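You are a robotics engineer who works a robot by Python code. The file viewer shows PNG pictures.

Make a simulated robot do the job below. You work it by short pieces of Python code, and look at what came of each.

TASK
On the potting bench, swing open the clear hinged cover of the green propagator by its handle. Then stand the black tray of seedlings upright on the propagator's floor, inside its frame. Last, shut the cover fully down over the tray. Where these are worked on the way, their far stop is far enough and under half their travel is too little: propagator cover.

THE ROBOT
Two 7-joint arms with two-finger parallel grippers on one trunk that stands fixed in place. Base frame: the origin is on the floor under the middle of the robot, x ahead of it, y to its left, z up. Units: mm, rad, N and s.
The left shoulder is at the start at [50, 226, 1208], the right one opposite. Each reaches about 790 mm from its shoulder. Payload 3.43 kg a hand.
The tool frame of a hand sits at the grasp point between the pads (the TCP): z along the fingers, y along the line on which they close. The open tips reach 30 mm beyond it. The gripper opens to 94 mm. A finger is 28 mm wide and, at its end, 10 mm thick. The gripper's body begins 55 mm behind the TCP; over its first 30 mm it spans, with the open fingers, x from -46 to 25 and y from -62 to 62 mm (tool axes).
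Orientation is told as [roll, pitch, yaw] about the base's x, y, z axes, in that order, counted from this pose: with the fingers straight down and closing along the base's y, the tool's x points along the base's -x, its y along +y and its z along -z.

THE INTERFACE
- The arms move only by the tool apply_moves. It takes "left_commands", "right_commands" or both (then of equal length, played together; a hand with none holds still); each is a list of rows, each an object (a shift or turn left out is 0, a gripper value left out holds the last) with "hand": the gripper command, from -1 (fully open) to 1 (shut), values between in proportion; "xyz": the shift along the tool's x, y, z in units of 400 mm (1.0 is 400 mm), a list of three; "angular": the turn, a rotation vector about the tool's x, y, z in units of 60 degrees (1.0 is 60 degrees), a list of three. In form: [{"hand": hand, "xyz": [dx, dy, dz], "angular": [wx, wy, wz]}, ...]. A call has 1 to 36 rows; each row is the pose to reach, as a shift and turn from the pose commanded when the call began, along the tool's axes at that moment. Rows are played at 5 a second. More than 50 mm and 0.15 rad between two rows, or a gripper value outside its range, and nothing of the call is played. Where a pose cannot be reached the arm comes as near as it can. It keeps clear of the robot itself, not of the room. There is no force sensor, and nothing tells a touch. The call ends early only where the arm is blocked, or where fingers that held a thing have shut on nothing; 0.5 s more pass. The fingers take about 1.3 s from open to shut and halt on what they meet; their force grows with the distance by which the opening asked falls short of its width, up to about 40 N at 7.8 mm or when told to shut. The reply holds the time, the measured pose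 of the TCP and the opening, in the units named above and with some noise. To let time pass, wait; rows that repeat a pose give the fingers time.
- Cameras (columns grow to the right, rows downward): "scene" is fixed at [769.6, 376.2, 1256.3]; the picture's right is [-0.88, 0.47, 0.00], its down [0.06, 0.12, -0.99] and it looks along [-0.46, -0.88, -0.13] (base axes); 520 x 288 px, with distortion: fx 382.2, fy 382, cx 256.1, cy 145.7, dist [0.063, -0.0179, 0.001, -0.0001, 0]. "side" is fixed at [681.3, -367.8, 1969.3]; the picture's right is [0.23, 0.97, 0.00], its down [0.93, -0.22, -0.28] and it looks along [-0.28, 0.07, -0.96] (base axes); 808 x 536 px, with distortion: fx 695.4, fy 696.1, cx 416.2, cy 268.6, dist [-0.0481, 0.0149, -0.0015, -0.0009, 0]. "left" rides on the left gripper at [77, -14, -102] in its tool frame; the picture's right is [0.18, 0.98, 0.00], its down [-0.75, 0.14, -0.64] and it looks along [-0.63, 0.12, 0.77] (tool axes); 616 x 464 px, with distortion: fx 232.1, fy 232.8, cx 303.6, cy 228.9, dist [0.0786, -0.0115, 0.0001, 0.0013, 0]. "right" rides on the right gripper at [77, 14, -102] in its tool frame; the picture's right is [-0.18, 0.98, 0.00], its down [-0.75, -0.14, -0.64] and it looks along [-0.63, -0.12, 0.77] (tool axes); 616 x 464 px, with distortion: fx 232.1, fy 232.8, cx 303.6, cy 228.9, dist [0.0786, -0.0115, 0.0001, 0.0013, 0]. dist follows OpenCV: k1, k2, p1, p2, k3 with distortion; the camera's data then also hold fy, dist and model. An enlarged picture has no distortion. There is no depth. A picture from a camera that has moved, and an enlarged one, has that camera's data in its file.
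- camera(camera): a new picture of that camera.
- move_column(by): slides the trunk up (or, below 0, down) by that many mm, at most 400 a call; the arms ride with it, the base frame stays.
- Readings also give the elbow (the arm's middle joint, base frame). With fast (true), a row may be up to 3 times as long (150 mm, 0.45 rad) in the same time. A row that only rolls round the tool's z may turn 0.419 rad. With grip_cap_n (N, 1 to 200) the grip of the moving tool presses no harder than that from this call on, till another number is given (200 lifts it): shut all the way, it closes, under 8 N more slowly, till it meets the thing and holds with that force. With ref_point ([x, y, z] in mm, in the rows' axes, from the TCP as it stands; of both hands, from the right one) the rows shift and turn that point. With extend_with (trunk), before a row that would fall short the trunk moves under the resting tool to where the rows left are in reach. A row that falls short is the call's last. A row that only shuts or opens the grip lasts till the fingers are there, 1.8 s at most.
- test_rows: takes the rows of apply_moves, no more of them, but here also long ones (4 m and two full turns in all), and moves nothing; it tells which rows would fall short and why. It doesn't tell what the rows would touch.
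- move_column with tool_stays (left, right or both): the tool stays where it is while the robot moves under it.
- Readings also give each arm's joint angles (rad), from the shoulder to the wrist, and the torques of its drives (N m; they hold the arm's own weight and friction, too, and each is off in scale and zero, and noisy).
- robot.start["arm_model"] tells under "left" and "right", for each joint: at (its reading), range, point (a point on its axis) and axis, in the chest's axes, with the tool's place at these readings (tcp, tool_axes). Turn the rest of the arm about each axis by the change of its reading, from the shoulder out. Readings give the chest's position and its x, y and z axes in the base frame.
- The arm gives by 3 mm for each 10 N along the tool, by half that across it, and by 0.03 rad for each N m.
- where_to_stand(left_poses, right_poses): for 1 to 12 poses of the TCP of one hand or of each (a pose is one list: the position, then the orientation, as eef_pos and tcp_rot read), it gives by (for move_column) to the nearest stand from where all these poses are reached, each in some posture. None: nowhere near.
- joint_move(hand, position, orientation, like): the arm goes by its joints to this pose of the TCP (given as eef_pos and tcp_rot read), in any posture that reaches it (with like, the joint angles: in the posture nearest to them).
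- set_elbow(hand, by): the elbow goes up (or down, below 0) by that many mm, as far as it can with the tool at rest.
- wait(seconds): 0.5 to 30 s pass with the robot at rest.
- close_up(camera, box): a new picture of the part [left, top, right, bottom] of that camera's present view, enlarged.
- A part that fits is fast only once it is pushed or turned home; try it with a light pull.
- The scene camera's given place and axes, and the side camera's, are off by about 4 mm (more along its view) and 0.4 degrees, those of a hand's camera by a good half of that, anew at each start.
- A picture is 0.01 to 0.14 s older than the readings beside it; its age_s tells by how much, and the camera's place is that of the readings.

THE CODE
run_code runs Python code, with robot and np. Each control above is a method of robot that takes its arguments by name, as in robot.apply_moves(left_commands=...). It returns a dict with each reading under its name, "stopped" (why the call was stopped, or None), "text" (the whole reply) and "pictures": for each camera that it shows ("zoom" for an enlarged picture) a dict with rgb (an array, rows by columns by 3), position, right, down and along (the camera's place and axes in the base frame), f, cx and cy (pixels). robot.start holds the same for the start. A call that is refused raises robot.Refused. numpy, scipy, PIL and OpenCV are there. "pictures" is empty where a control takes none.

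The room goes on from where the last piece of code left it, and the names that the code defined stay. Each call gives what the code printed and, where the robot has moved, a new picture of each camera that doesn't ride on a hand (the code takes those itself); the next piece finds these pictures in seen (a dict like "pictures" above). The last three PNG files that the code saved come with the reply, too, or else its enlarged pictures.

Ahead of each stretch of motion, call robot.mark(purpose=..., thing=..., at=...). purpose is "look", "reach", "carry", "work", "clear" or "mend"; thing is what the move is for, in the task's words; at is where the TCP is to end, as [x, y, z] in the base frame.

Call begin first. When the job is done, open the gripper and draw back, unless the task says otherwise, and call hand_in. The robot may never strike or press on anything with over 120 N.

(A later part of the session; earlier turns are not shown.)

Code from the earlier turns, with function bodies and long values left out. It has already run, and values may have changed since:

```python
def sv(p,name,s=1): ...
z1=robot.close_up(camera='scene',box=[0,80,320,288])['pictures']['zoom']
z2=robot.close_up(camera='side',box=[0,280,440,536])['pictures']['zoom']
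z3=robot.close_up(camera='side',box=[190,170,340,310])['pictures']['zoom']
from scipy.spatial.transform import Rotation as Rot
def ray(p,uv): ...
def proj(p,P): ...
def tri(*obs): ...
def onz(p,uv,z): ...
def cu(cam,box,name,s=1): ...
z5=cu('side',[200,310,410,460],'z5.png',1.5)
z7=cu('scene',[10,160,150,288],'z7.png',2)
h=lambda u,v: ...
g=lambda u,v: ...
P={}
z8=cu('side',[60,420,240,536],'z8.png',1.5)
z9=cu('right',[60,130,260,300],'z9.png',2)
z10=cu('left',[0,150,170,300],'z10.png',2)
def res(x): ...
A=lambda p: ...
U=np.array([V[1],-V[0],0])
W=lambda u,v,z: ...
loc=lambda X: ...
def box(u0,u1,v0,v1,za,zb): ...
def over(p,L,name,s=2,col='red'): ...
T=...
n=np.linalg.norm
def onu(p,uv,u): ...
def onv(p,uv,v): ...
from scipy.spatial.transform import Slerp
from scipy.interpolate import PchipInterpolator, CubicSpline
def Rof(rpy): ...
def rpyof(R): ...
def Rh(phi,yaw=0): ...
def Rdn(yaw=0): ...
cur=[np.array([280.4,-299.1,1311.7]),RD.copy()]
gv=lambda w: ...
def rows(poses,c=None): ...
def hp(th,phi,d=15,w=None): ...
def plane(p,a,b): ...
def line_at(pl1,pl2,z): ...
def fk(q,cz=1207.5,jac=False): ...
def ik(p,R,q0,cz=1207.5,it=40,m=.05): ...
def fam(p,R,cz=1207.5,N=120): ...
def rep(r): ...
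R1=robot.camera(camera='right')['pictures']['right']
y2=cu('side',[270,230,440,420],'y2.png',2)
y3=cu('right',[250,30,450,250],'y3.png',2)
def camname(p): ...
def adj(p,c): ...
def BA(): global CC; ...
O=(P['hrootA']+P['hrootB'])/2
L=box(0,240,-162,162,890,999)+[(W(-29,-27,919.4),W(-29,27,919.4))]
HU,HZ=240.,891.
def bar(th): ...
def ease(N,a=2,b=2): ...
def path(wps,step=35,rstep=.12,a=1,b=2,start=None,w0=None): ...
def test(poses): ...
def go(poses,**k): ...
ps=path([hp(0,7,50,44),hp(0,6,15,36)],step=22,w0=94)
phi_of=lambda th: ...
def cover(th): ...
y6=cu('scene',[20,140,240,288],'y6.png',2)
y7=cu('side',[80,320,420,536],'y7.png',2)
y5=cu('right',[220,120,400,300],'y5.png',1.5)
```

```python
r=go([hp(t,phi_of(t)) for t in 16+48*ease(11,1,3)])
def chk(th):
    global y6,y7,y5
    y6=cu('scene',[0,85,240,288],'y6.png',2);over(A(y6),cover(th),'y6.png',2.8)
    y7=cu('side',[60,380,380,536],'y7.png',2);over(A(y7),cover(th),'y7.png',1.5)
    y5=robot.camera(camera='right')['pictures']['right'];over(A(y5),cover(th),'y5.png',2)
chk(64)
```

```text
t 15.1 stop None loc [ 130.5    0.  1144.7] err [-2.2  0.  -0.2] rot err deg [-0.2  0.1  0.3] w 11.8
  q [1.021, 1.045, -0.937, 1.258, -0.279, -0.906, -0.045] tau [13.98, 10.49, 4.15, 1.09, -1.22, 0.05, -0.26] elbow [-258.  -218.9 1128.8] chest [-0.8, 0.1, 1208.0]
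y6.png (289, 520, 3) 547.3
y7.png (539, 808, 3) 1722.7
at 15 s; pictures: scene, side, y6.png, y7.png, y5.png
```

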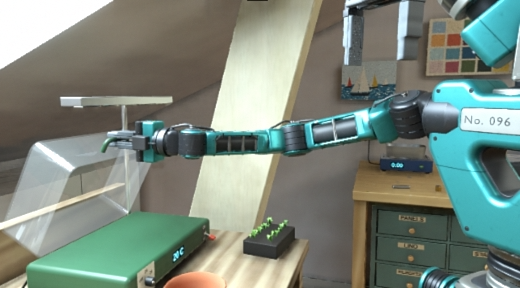

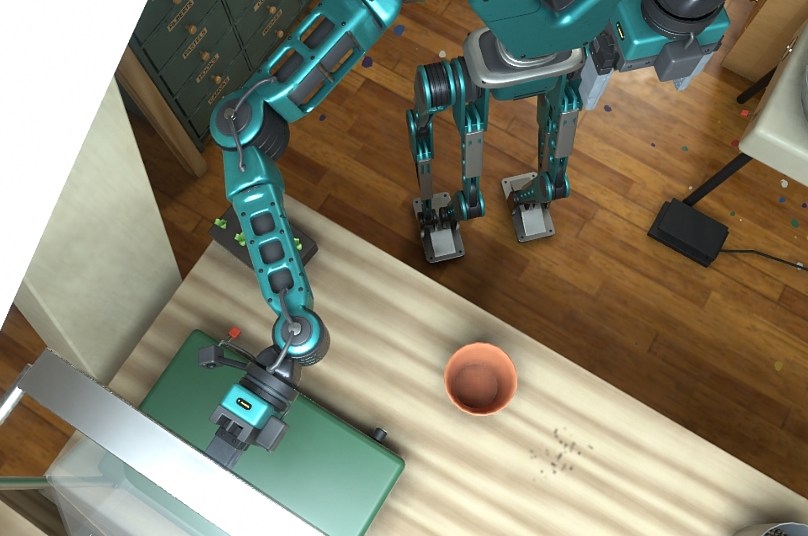

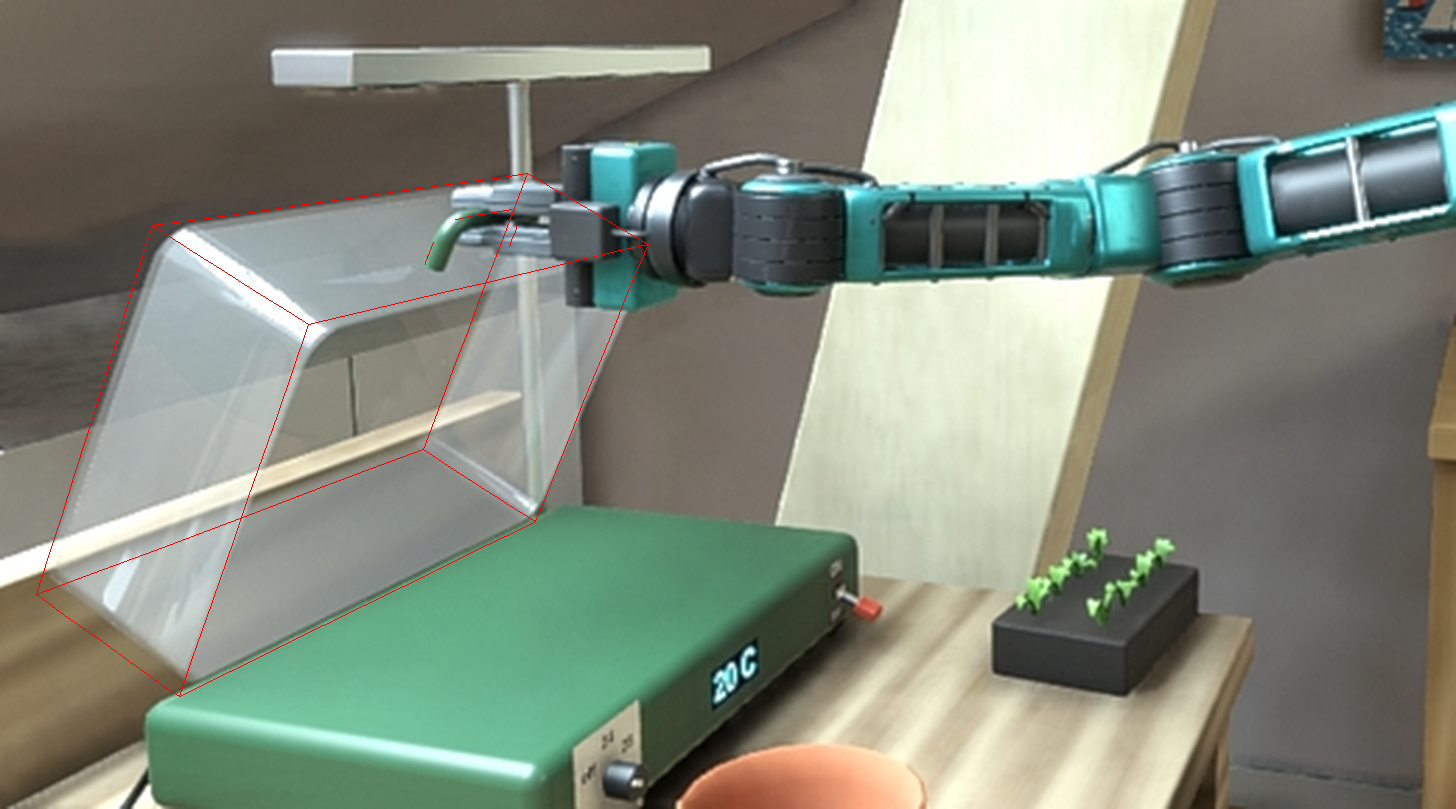

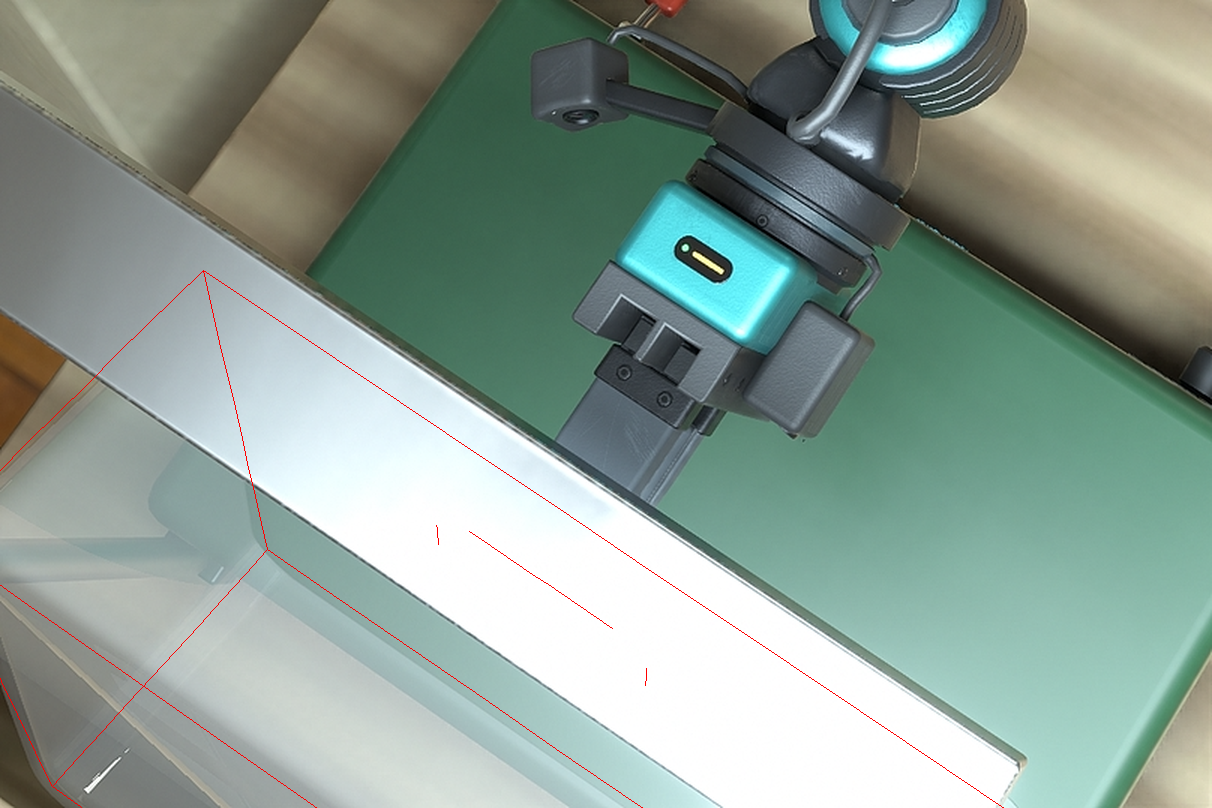

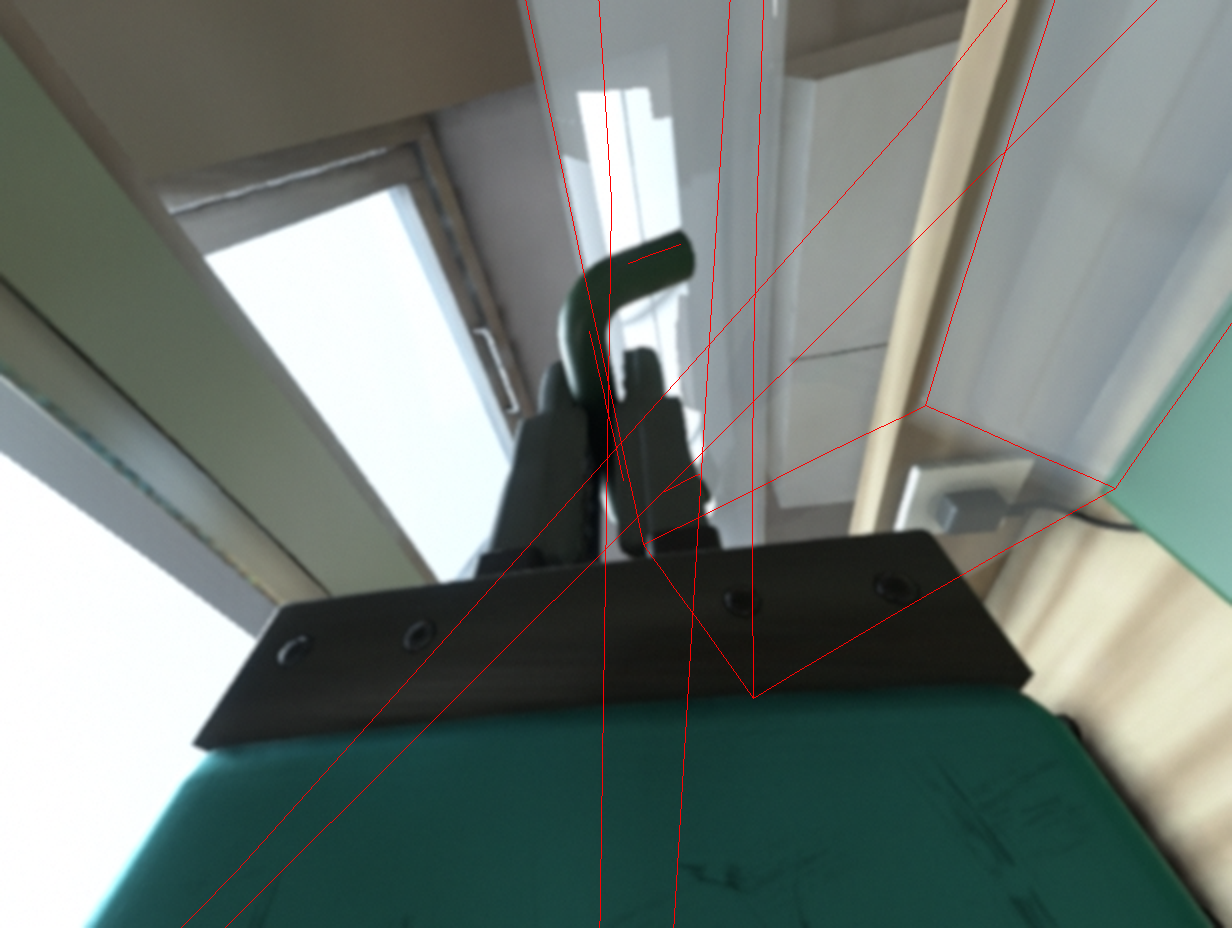

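```python
def uz_line(obs):
    Am=[];b=[]
    for p,uv in obs:
        o,d=ray(A(p),uv);o=loc(o)[[0,2]];d=np.array([d@U,d[2]]);d/=n(d);m=np.array([-d[1],d[0]]);Am.append(m);b.append(m@o)
    x=np.linalg.lstsq(np.array(Am),np.array(b),rcond=None)[0];return x,np.array(Am)@x-b
print('board top front',uz_line([(y5,h(1015,0)),(y5,h(875,530)),(z10,h(0,420)),(z10,h(680,775)),(y3,h(183,0)),(y3,h(414,920)),(z9,h(197,672))]))
print('board bottom',loc(onz(A(y5),h(1033,508),820.5)),loc(onz(A(y5),h(975,590),820.5)))
print('root',onv(A(y5),h(686,253),-39.8))
w1=cu('right',[400,120,600,300],'w1.png',1.5)
w2=cu('side',[0,460,130,536],'w2.png',1.3)
```

```text
board top front (array([341. , 949.9]), array([-2.3,  0.7, -0.9,  1.5,  2.5, -2.3,  0.8]))
board bottom [346.5 301.9 820.5] [360.5 448.2 820.5]
root [ 153.3  -39.8 1118.5]
w1.png (462, 616, 3) 612.7
w2.png (539, 808, 3) 4144.3
at 15 s; pictures: w1.png, w2.png
```

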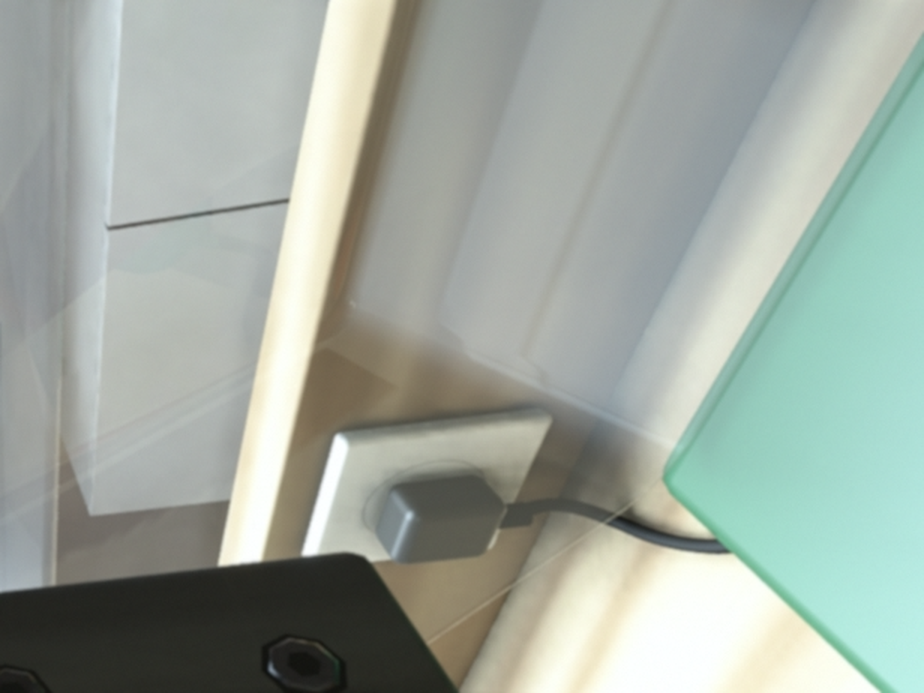

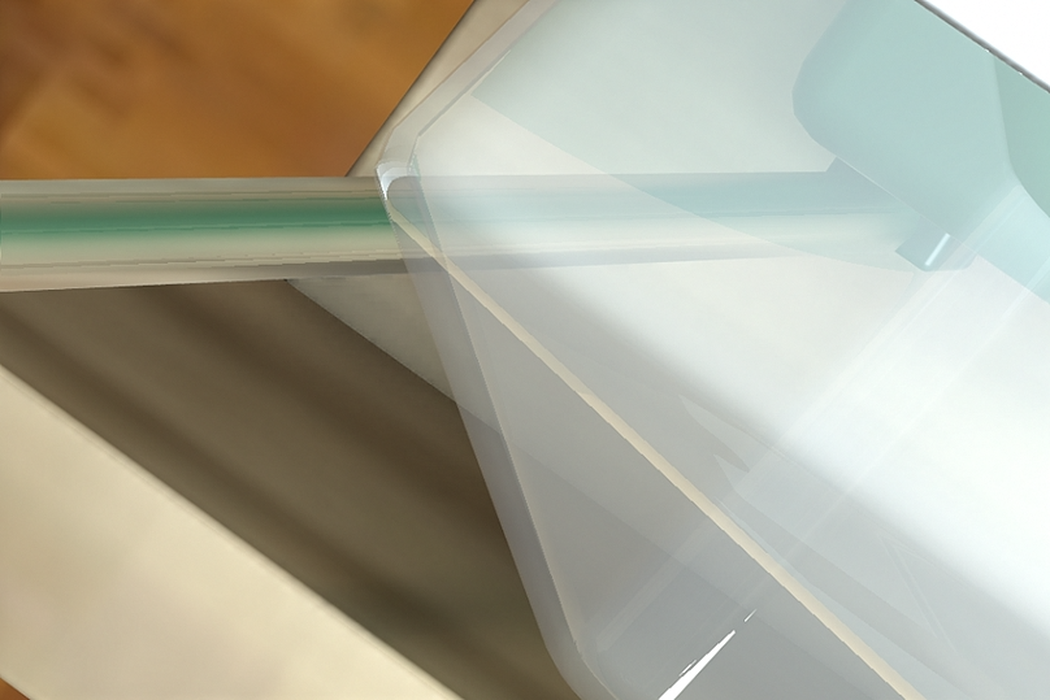

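```python
r=go([hp(t,phi_of(t)) for t in 64+6*ease(4,1,1)])
chk(68.4)
```

```text
t 16.3 stop None loc [ 153.3   -0.1 1151.8] err [-6.5 -0.1 -1.2] rot err deg [-0.3  0.1  0.3] w 11.9
  q [1.075, 0.986, -0.934, 1.108, -0.311, -0.815, -0.058] tau [18.55, 11.06, 5.17, 1.08, -1.78, 0.63, -0.24] elbow [-250.7 -198.9 1132.7] chest [-0.7, 0.2, 1209.5]
y6.png (289, 520, 3) 547.3
y7.png (539, 808, 3) 1722.7
at 16 s; pictures: scene, side, y6.png, y7.png, y5.png
```

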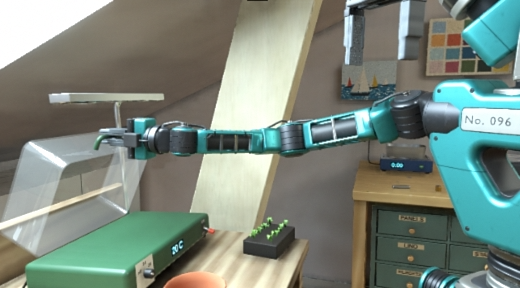

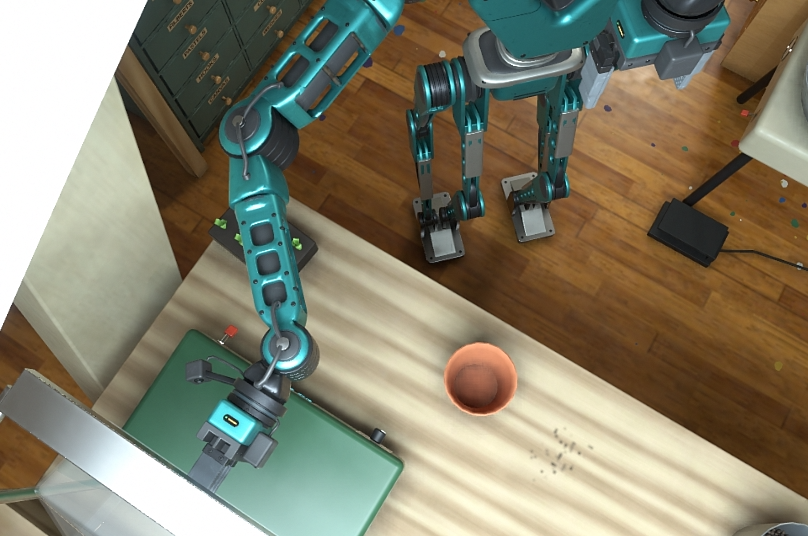

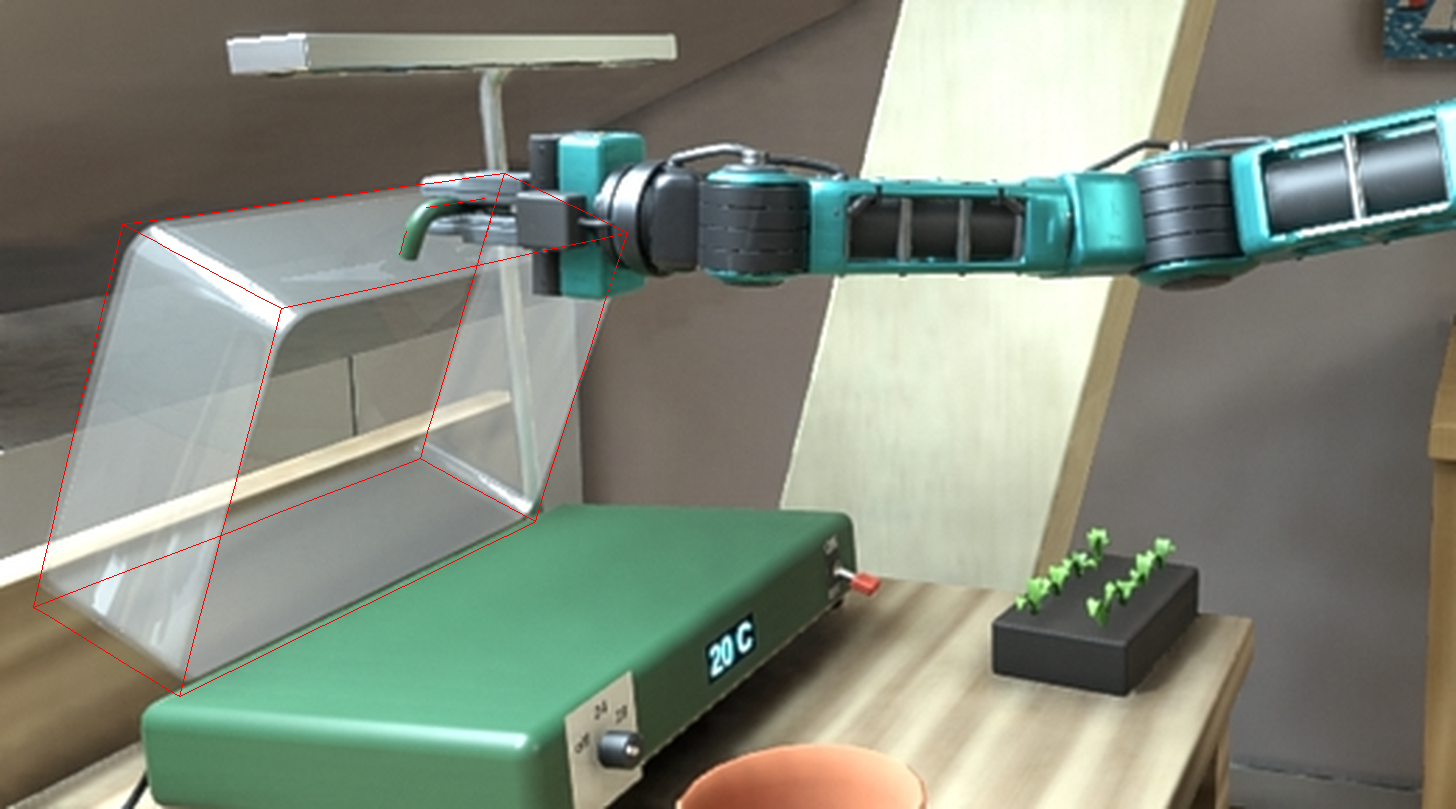

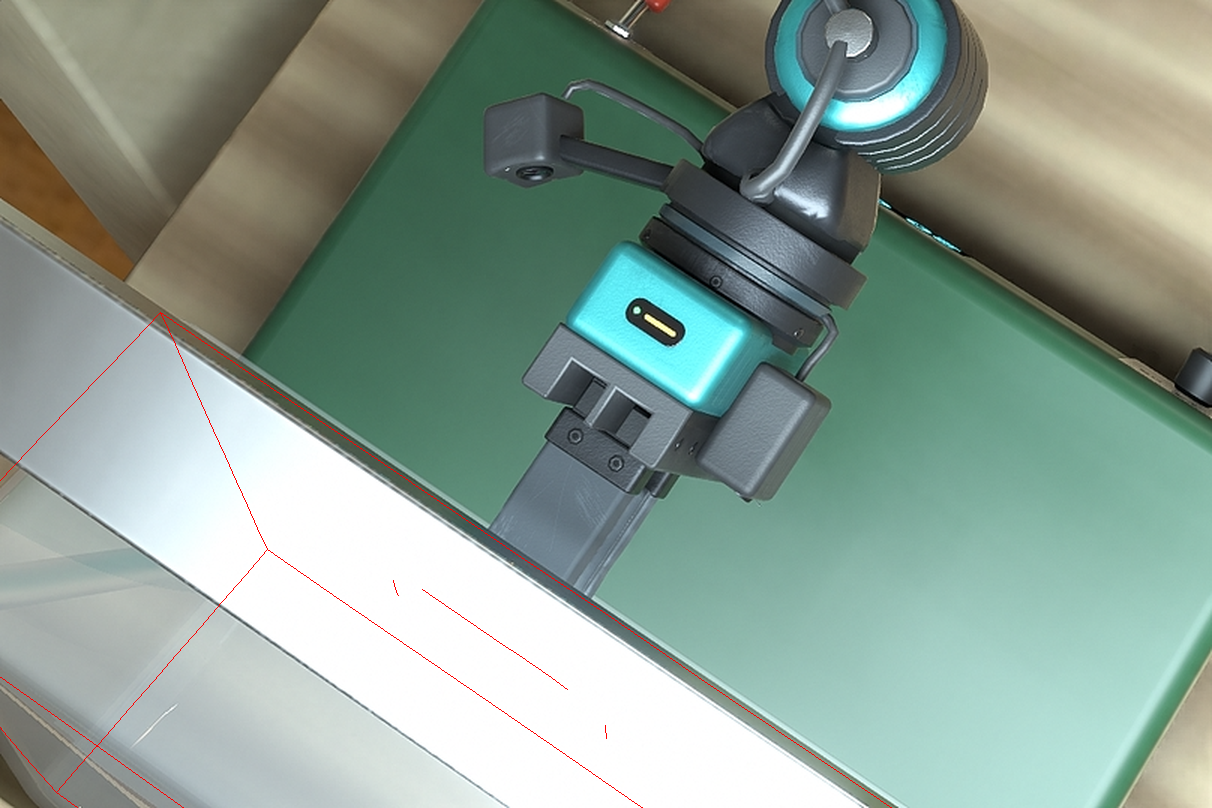

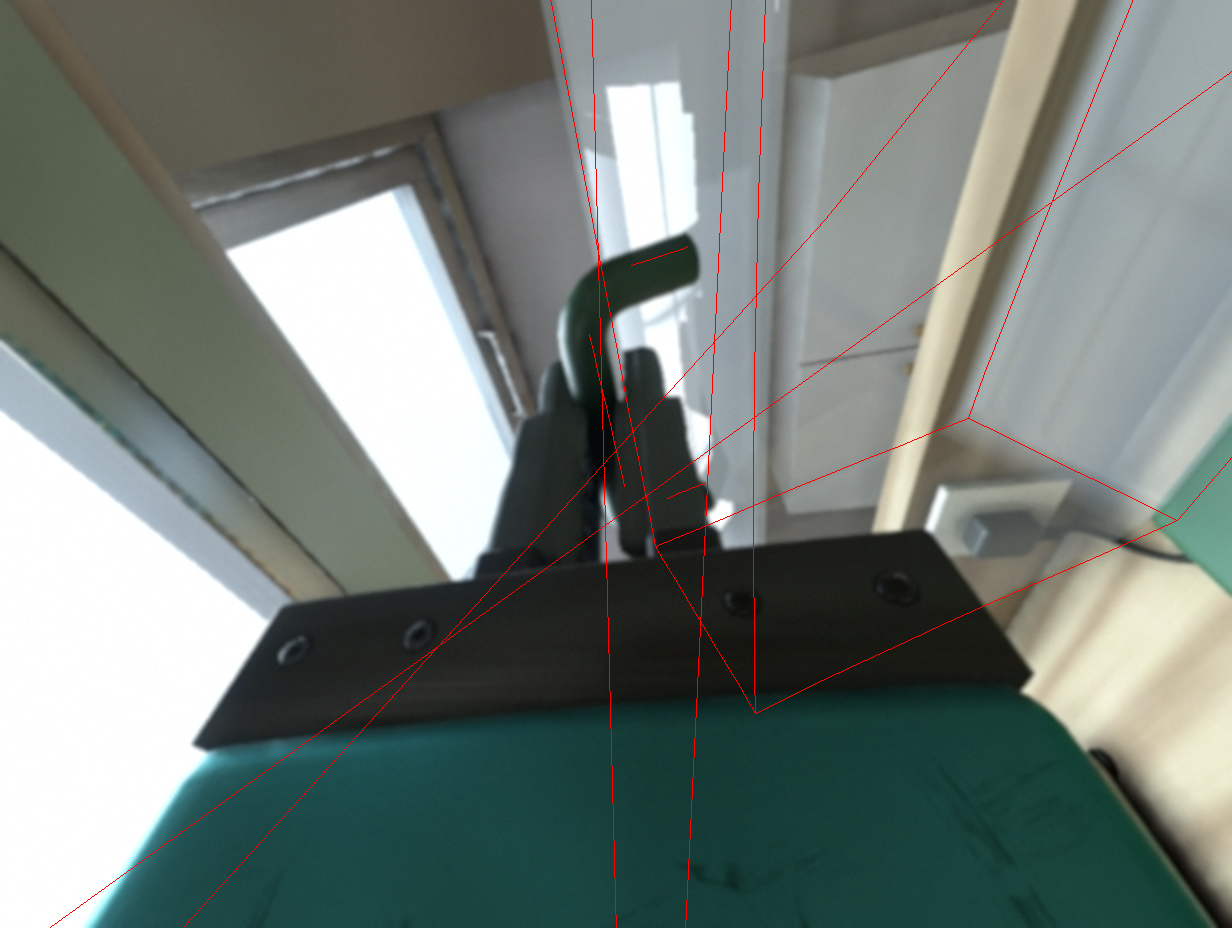

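```python
robot.mark(purpose='mend',thing="propagator cover",at=hp(64.5,phi_of(64.5))[0].tolist())
r=go([hp(t,phi_of(t)) for t in 70-5.5*ease(6,0,3)])
chk(63)
w3=cu('side',[200,310,410,460],'w3.png',1.5)
```

```text
t 17.8 stop None loc [ 132.2   -0.4 1145.1] err [-2.7 -0.4 -0.6] rot err deg [ 0.1 -0.4  0.5] w 11.8
  q [1.044, 1.051, -0.976, 1.248, -0.283, -0.895, -0.019] tau [16.57, 9.01, 4.93, 1.34, -1.5, 0.16, -0.38] elbow [-256.4 -219.4 1134.5] chest [-0.4, -0.8, 1207.9]
y6.png (289, 520, 3) 547.3
y7.png (539, 808, 3) 1722.7
w3.png (539, 808, 3) 2470.7
at 18 s; pictures: scene, side, y7.png, y5.png, w3.png
```

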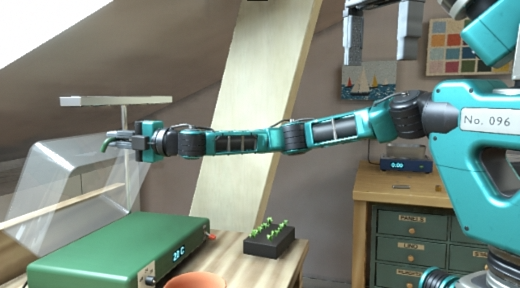

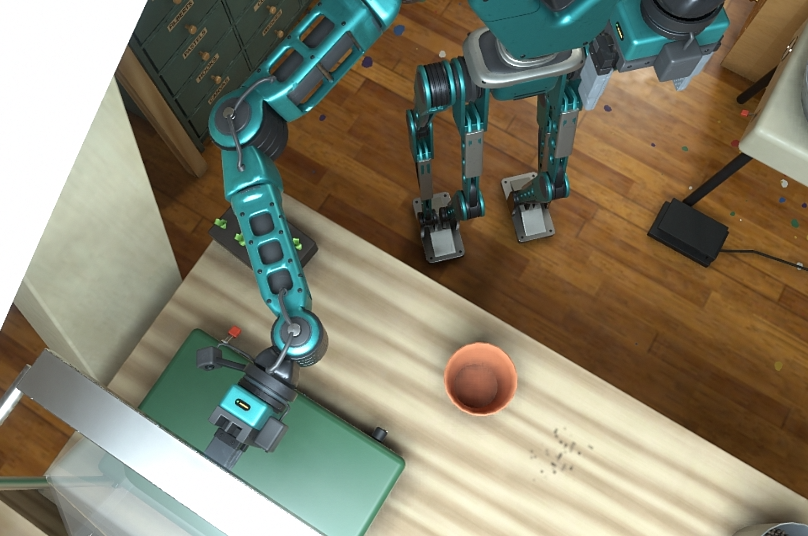

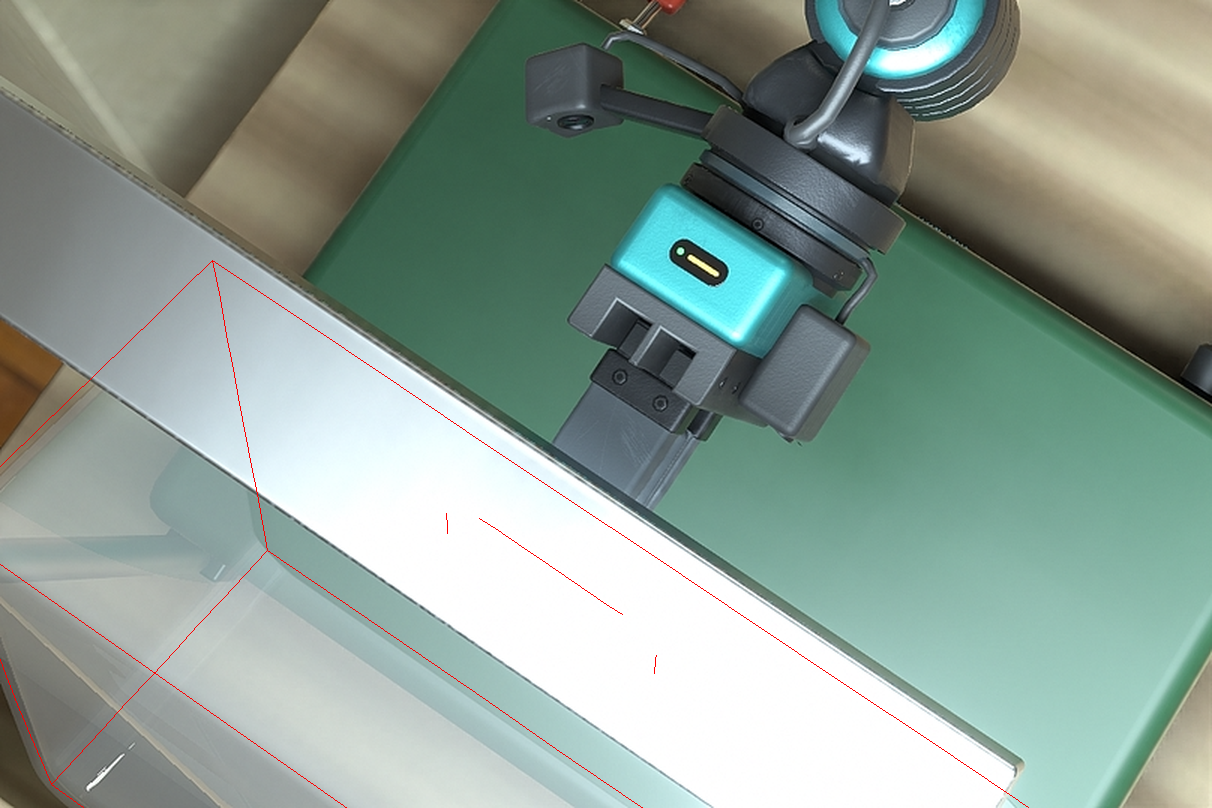

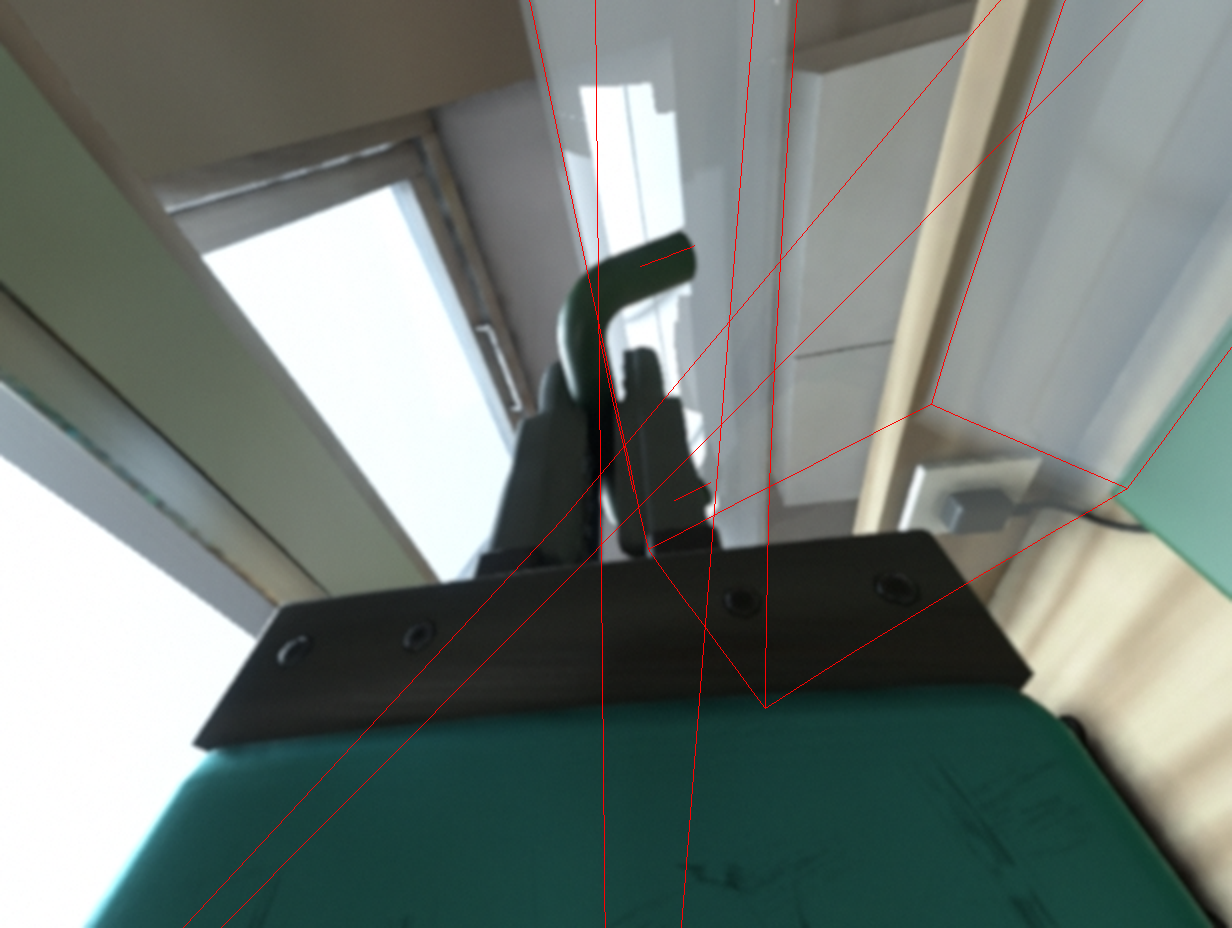

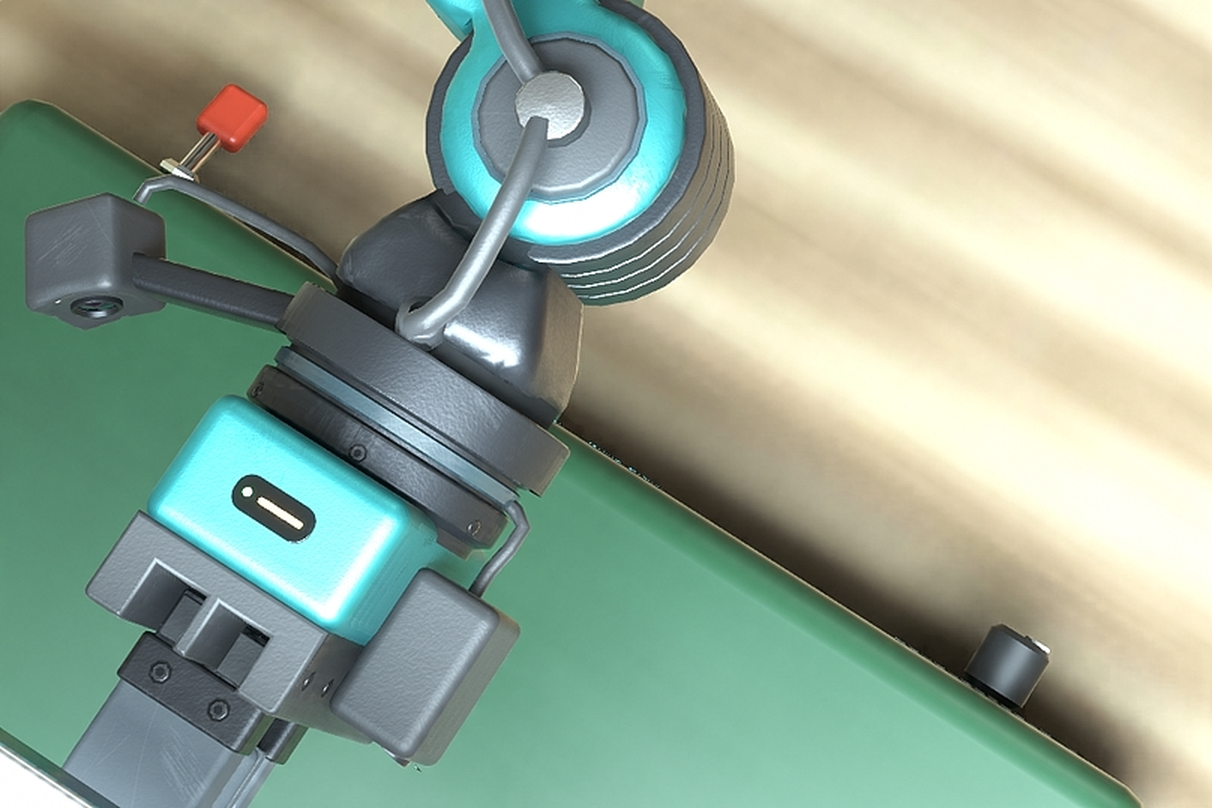

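```python
robot.mark(purpose='clear',thing="propagator cover",at=W(40,0,1147).tolist())
r=go([(W(127,0,1147),Rh(-1),24)])
y5=robot.camera(camera='right')['pictures']['right'];over(A(y5),cover(64),'y5.png',2)
w4=cu('scene',[70,100,190,180],'w4.png',2)
```

```text
t 18.6 stop None loc [ 126.7    0.1 1146.5] err [-0.3  0.1 -0.5] rot err deg [ 0.   0.1 -0.1] w 24.4
  q [1.038, 1.063, -0.974, 1.285, -0.265, -0.929, -0.042] tau [13.85, 7.4, 3.85, 2.24, -0.83, -0.06, -0.11] elbow [-256.8 -222.9 1136.8] chest [0.1, -0.9, 1208.0]
w4.png (289, 520, 3) 1382.0
at 19 s; pictures: scene, side, y5.png, w4.png
```

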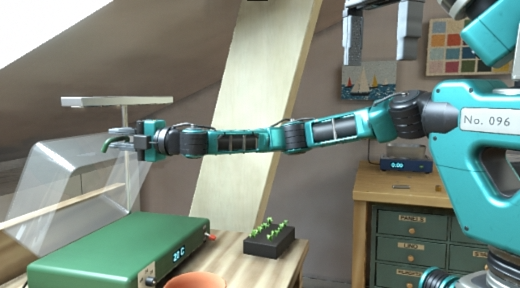

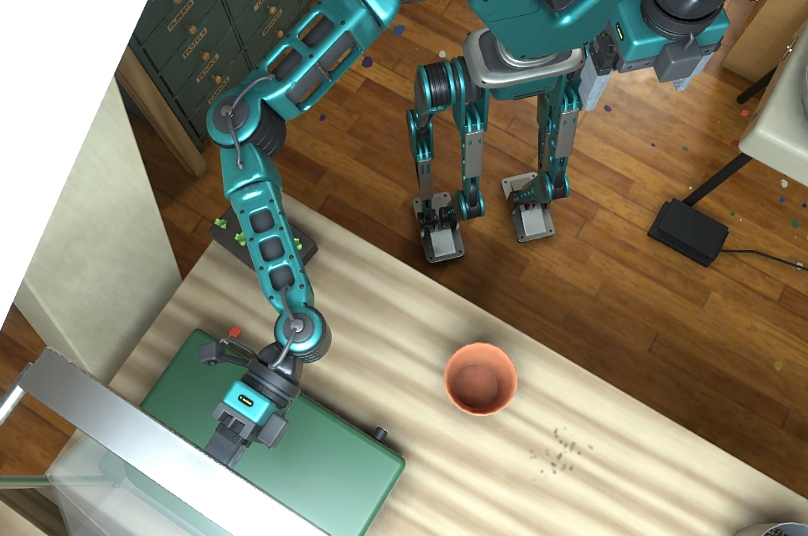

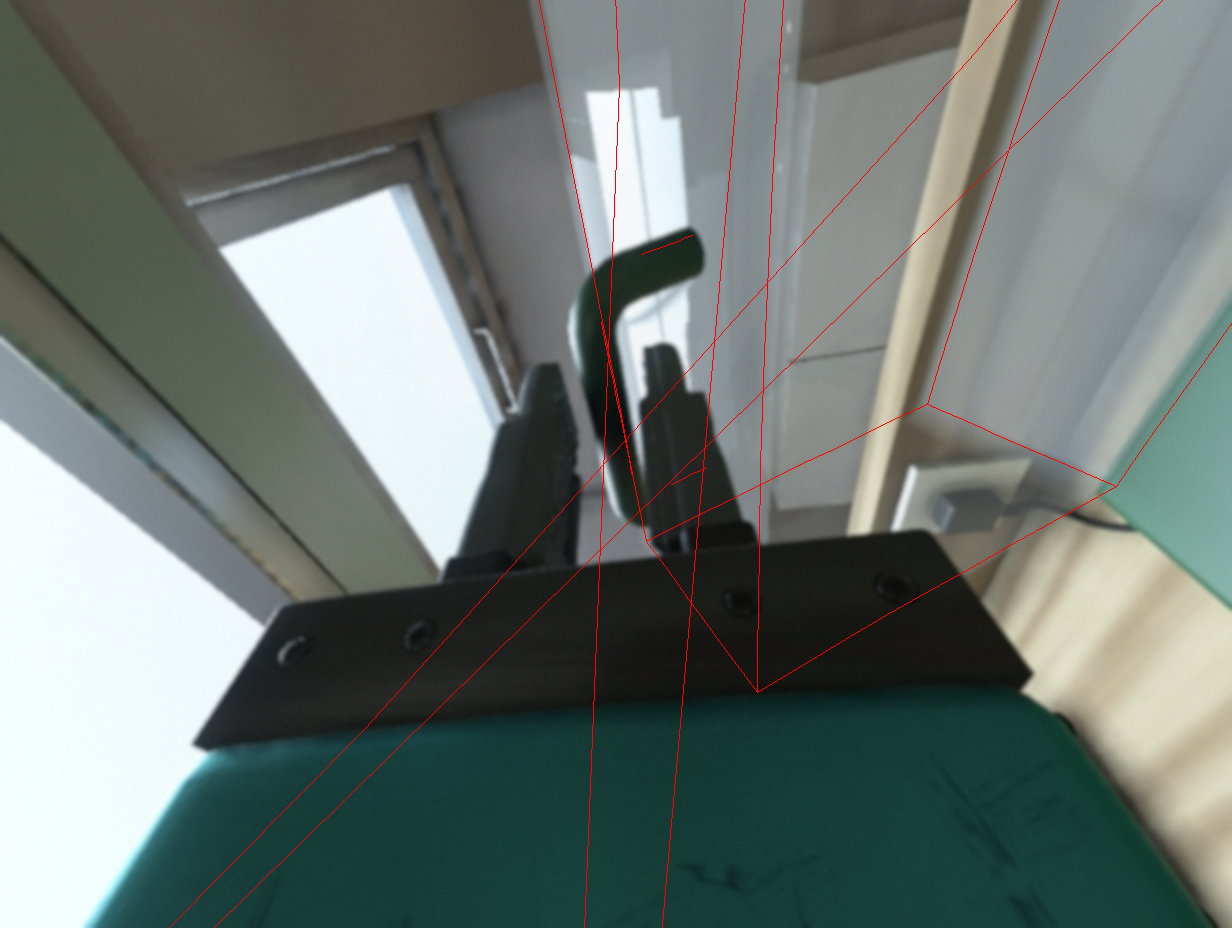

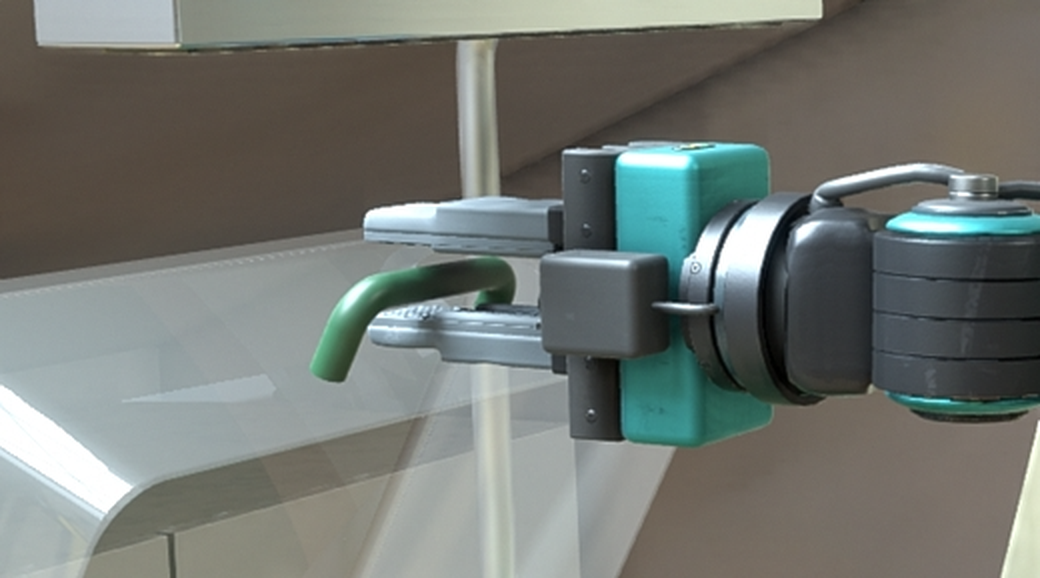

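```python
def sl(Ra,Rb,s):return Slerp([0,1],Rot.from_matrix([Ra,Rb]))(s).as_matrix()
vT=-226
wA=[(W(85,0,1147),Rh(-1),24),(W(20,-25,1125),sl(Rh(-1),Rdn(),.12),45),(W(-75,-140,1020),sl(Rh(-1),Rdn(),.65),94),(W(-108,vT,925),Rdn(),94),(W(-108,vT,861),Rdn(),94)]
psA=path(wA,step=36,rstep=.14,a=1,b=3,w0=24)
wB=[(W(-198.5,vT,861),Rdn(),94)]
wC=[(W(-190,vT,885),Rdn(),94),(W(-195,vT,930),sl(Rdn(),Rh(0),.03),94),(W(-290,vT,945),sl(Rdn(),Rh(0),.45),75),(W(-355,vT,890),sl(Rdn(),Rh(0),.8),60),(W(-358,vT,841),Rh(0),56),(W(-318,vT,840),Rh(0),56)]
wD=[(W(-318,vT,880),Rh(0),0),(W(-220,-100,930),Rh(0),0),(W(-36,0,925),Rh(0),0),(W(-36,0,909),Rh(0),0)]
test(psA)
test(wA+wB+wC+wD)
q=np.array(r['right_joint angles']);pp,RR=cur
for p,R,_ in wA+wB+wC+wD:
    for s in np.linspace(0,1,13)[1:]: q,e=ik(pp+(p-pp)*s,sl(RR,R,s),q)
    pp,RR=p,R;print(loc(p),np.round(q,2).tolist(),round(e,1),'elbow',loc(fk(q)[2][3]))
```

```text
21 every row is in reach
16 right hand would fall short: row 9, 10, 11, 12, 13, 14 (row 9: joint 4 at its end (1 is at the shoulder); short by 30.0 mm and 0.244 rad; another posture of the arm reaches the last pose; with extend_with the robot looks for a place from which the rows are in reach)
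[  85.    0. 1147.] [0.98, 1.15, -0.97, 1.51, -0.24, -1.07, -0.03] 0.0 elbow [-263.1 -248.7 1139. ]
[  20.  -25. 1125.] [0.89, 1.24, -0.93, 1.79, -0.06, -1.41, 0.08] 0.1 elbow [-272.8 -274.2 1144.8]
[ -75. -140. 1020.] [0.65, 1.54, -0.74, 1.9, 0.93, -1.59, 0.72] 0.0 elbow [-307.7 -339.4 1198. ]
[-108. -226.  925.] [0.55, 1.75, -1.03, 1.58, 1.74, -1.11, 0.62] 0.0 elbow [-334.1 -364.2 1244. ]
[-108. -226.  861.] [0.5, 1.63, -1.09, 1.49, 1.69, -0.98, 0.62] 0.0 elbow [-319.6 -353.  1212.1]
[-198.5 -226.   861. ] [0.42, 1.83, -1.22, 1.88, 1.59, -0.75, 0.87] 0.2 elbow [-342.6 -367.4 1265.8]
[-190. -226.  885.] [0.45, 1.88, -1.19, 1.89, 1.65, -0.81, 0.83] 0.0 elbow [-349.2 -369.9 1277. ]
[-195. -226.  930.] [0.47, 1.99, -1.13, 2.0, 1.65, -0.87, 0.84] 0.0 elbow [-368.5 -374.  1307.3]
[-290. -226.  945.] [-0.23, 1.9, -0.8, 2.46, 0.44, -1.39, 1.6] 49.1 elbow [-310.6 -327.2 1285.5]
[-355. -226.  890.] [-1.02, 1.03, -0.51, 2.34, -1.07, -1.88, 0.9] 0.0 elbow [-454.  -417.  1105.8]
[-358. -226.  841.] [-0.85, 0.9, -0.69, 1.92, -1.42, -1.82, 0.83] 0.1 elbow [-477.9 -404.8 1064.5]
[-318. -226.  840.] [-0.82, 0.96, -0.63, 1.91, -1.33, -1.76, 0.85] 0.0 elbow [-457.3 -402.3 1070.6]
[-318. -226.  880.] [-0.92, 1.07, -0.59, 2.07, -1.3, -1.83, 0.81] 0.0 elbow [-436.8 -408.7 1100. ]
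[-220. -100.  930.] [-0.5, 1.02, -0.48, 2.19, -1.06, -1.62, 0.37] 0.0 elbow [-406.3 -368.2 1052.1]
[-36.  -0. 925.] [0.16, 0.8, -0.51, 1.59, -0.86, -1.17, 0.21] 0.0 elbow [-353.7 -256.2  995.1]
[-36.  -0. 909.] [0.16, 0.78, -0.53, 1.54, -0.9, -1.15, 0.25] 0.0 elbow [-356.7 -251.4  990.1]
at 19 s; pictures: scene, side
```

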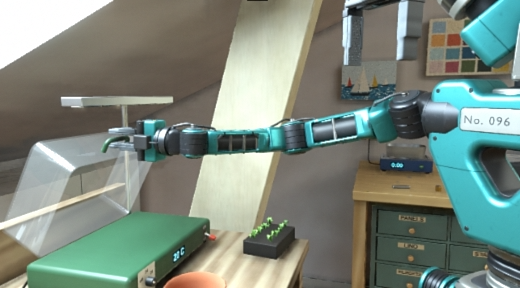

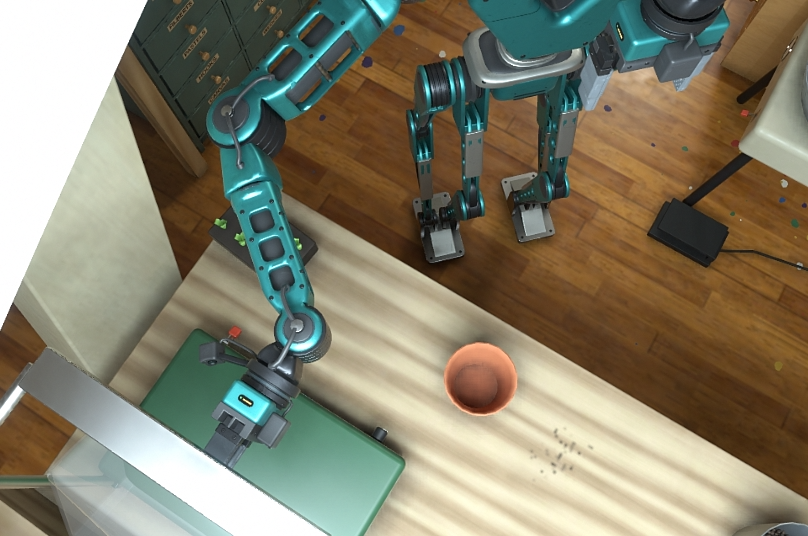

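```python
print(np.degrees(Rot.from_matrix(Rh(90).T@Rdn()).as_rotvec()))
sg=np.sign(Rot.from_matrix(Rh(90).T@Rdn()).as_rotvec()[2])
def Rr_(phi,rho,yaw=0):return Rh(phi,yaw)@Rot.from_rotvec([0,0,sg*np.radians(rho)]).as_matrix()
def sim(w,q=None,c=None):
    q=np.array(r['right_joint angles']) if q is None else q;pp,RR=c or cur
    for p,R,_ in w:
        for s in np.linspace(0,1,13)[1:]: q,e=ik(pp+(p-pp)*s,sl(RR,R,s),q)
        pp,RR=p,R;print(loc(p),np.round(q,2).tolist(),round(e,1),'elbow',loc(fk(q)[2][3]))
# level route only
test([(W(0,0,1147),Rh(0),50),(W(-200,-150,980),Rh(0),50),(W(-350,vT,900),Rh(0),50),(W(-352,vT,840),Rh(0),56),(W(-318,vT,840),Rh(0),56)]+wD)
test([(W(0,0,1147),Rh(0),50),(W(-200,-100,950),Rh(0),50),(W(-340,-120,860),Rh(0),50),(W(-352,vT,840),Rh(0),56),(W(-318,vT,840),Rh(0),56)]+wD)
wC=[(W(-190,vT,885),Rdn(),94),(W(-185,vT,930),Rr_(78,85),94),(W(-200,vT,945),Rr_(45,55),75),(W(-260,vT,945),Rr_(18,20),60),(W(-345,vT,900),Rr_(5,0),56),(W(-352,vT,841),Rh(0),56),(W(-318,vT,840),Rh(0),56)]
test(wA+wB+wC+wD);sim(wA+wB+wC)
print(robot.where_to_stand(right_poses=[list(p)+list(rpyof(R)) for p,R,_ in wC+wD])['text'])
```

```text
[-0.  0. 90.]
9 every row is in reach
9 every row is in reach
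17 every row is in reach
[  85.    0. 1147.] [0.98, 1.15, -0.97, 1.51, -0.24, -1.07, -0.03] 0.0 elbow [-263.1 -248.7 1139. ]
[  20.  -25. 1125.] [0.89, 1.24, -0.93, 1.79, -0.06, -1.41, 0.08] 0.1 elbow [-272.8 -274.2 1144.8]
[ -75. -140. 1020.] [0.65, 1.54, -0.74, 1.9, 0.93, -1.59, 0.72] 0.0 elbow [-307.7 -339.4 1198. ]
[-108. -226.  925.] [0.55, 1.75, -1.03, 1.58, 1.74, -1.11, 0.62] 0.0 elbow [-334.1 -364.2 1244. ]
[-108. -226.  861.] [0.5, 1.63, -1.09, 1.49, 1.69, -0.98, 0.62] 0.0 elbow [-319.6 -353.  1212.1]
[-198.5 -226.   861. ] [0.42, 1.83, -1.22, 1.88, 1.59, -0.75, 0.87] 0.2 elbow [-342.6 -367.4 1265.8]
[-190. -226.  885.] [0.45, 1.88, -1.19, 1.89, 1.65, -0.81, 0.83] 0.0 elbow [-349.2 -369.9 1277. ]
[-185. -226.  930.] [0.47, 2.04, -1.19, 2.07, 1.43, -0.68, 0.97] 0.1 elbow [-377.2 -374.9 1319.2]
[-200. -226.  945.] [0.68, 2.08, -1.63, 2.39, 0.0, -0.83, 1.54] 0.0 elbow [-405.4 -396.8 1308.7]
[-260. -226.  945.] [0.55, 1.77, -2.02, 2.45, -0.76, -1.67, 1.33] 0.0 elbow [-348.1 -377.3 1239. ]
[-345. -226.  900.] [-0.91, 1.18, -0.74, 2.22, -1.25, -1.96, 0.8] 0.0 elbow [-411.3 -403.8 1116.9]
[-352. -226.  841.] [-0.77, 0.96, -0.79, 1.92, -1.36, -1.88, 0.84] 0.1 elbow [-455.9 -398.3 1064.1]
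[-318. -226.  840.] [-0.75, 1.01, -0.74, 1.91, -1.28, -1.83, 0.87] 0.0 elbow [-439.  -395.8 1070.8]
by: 0.0
at 19 s; pictures: scene, side
```

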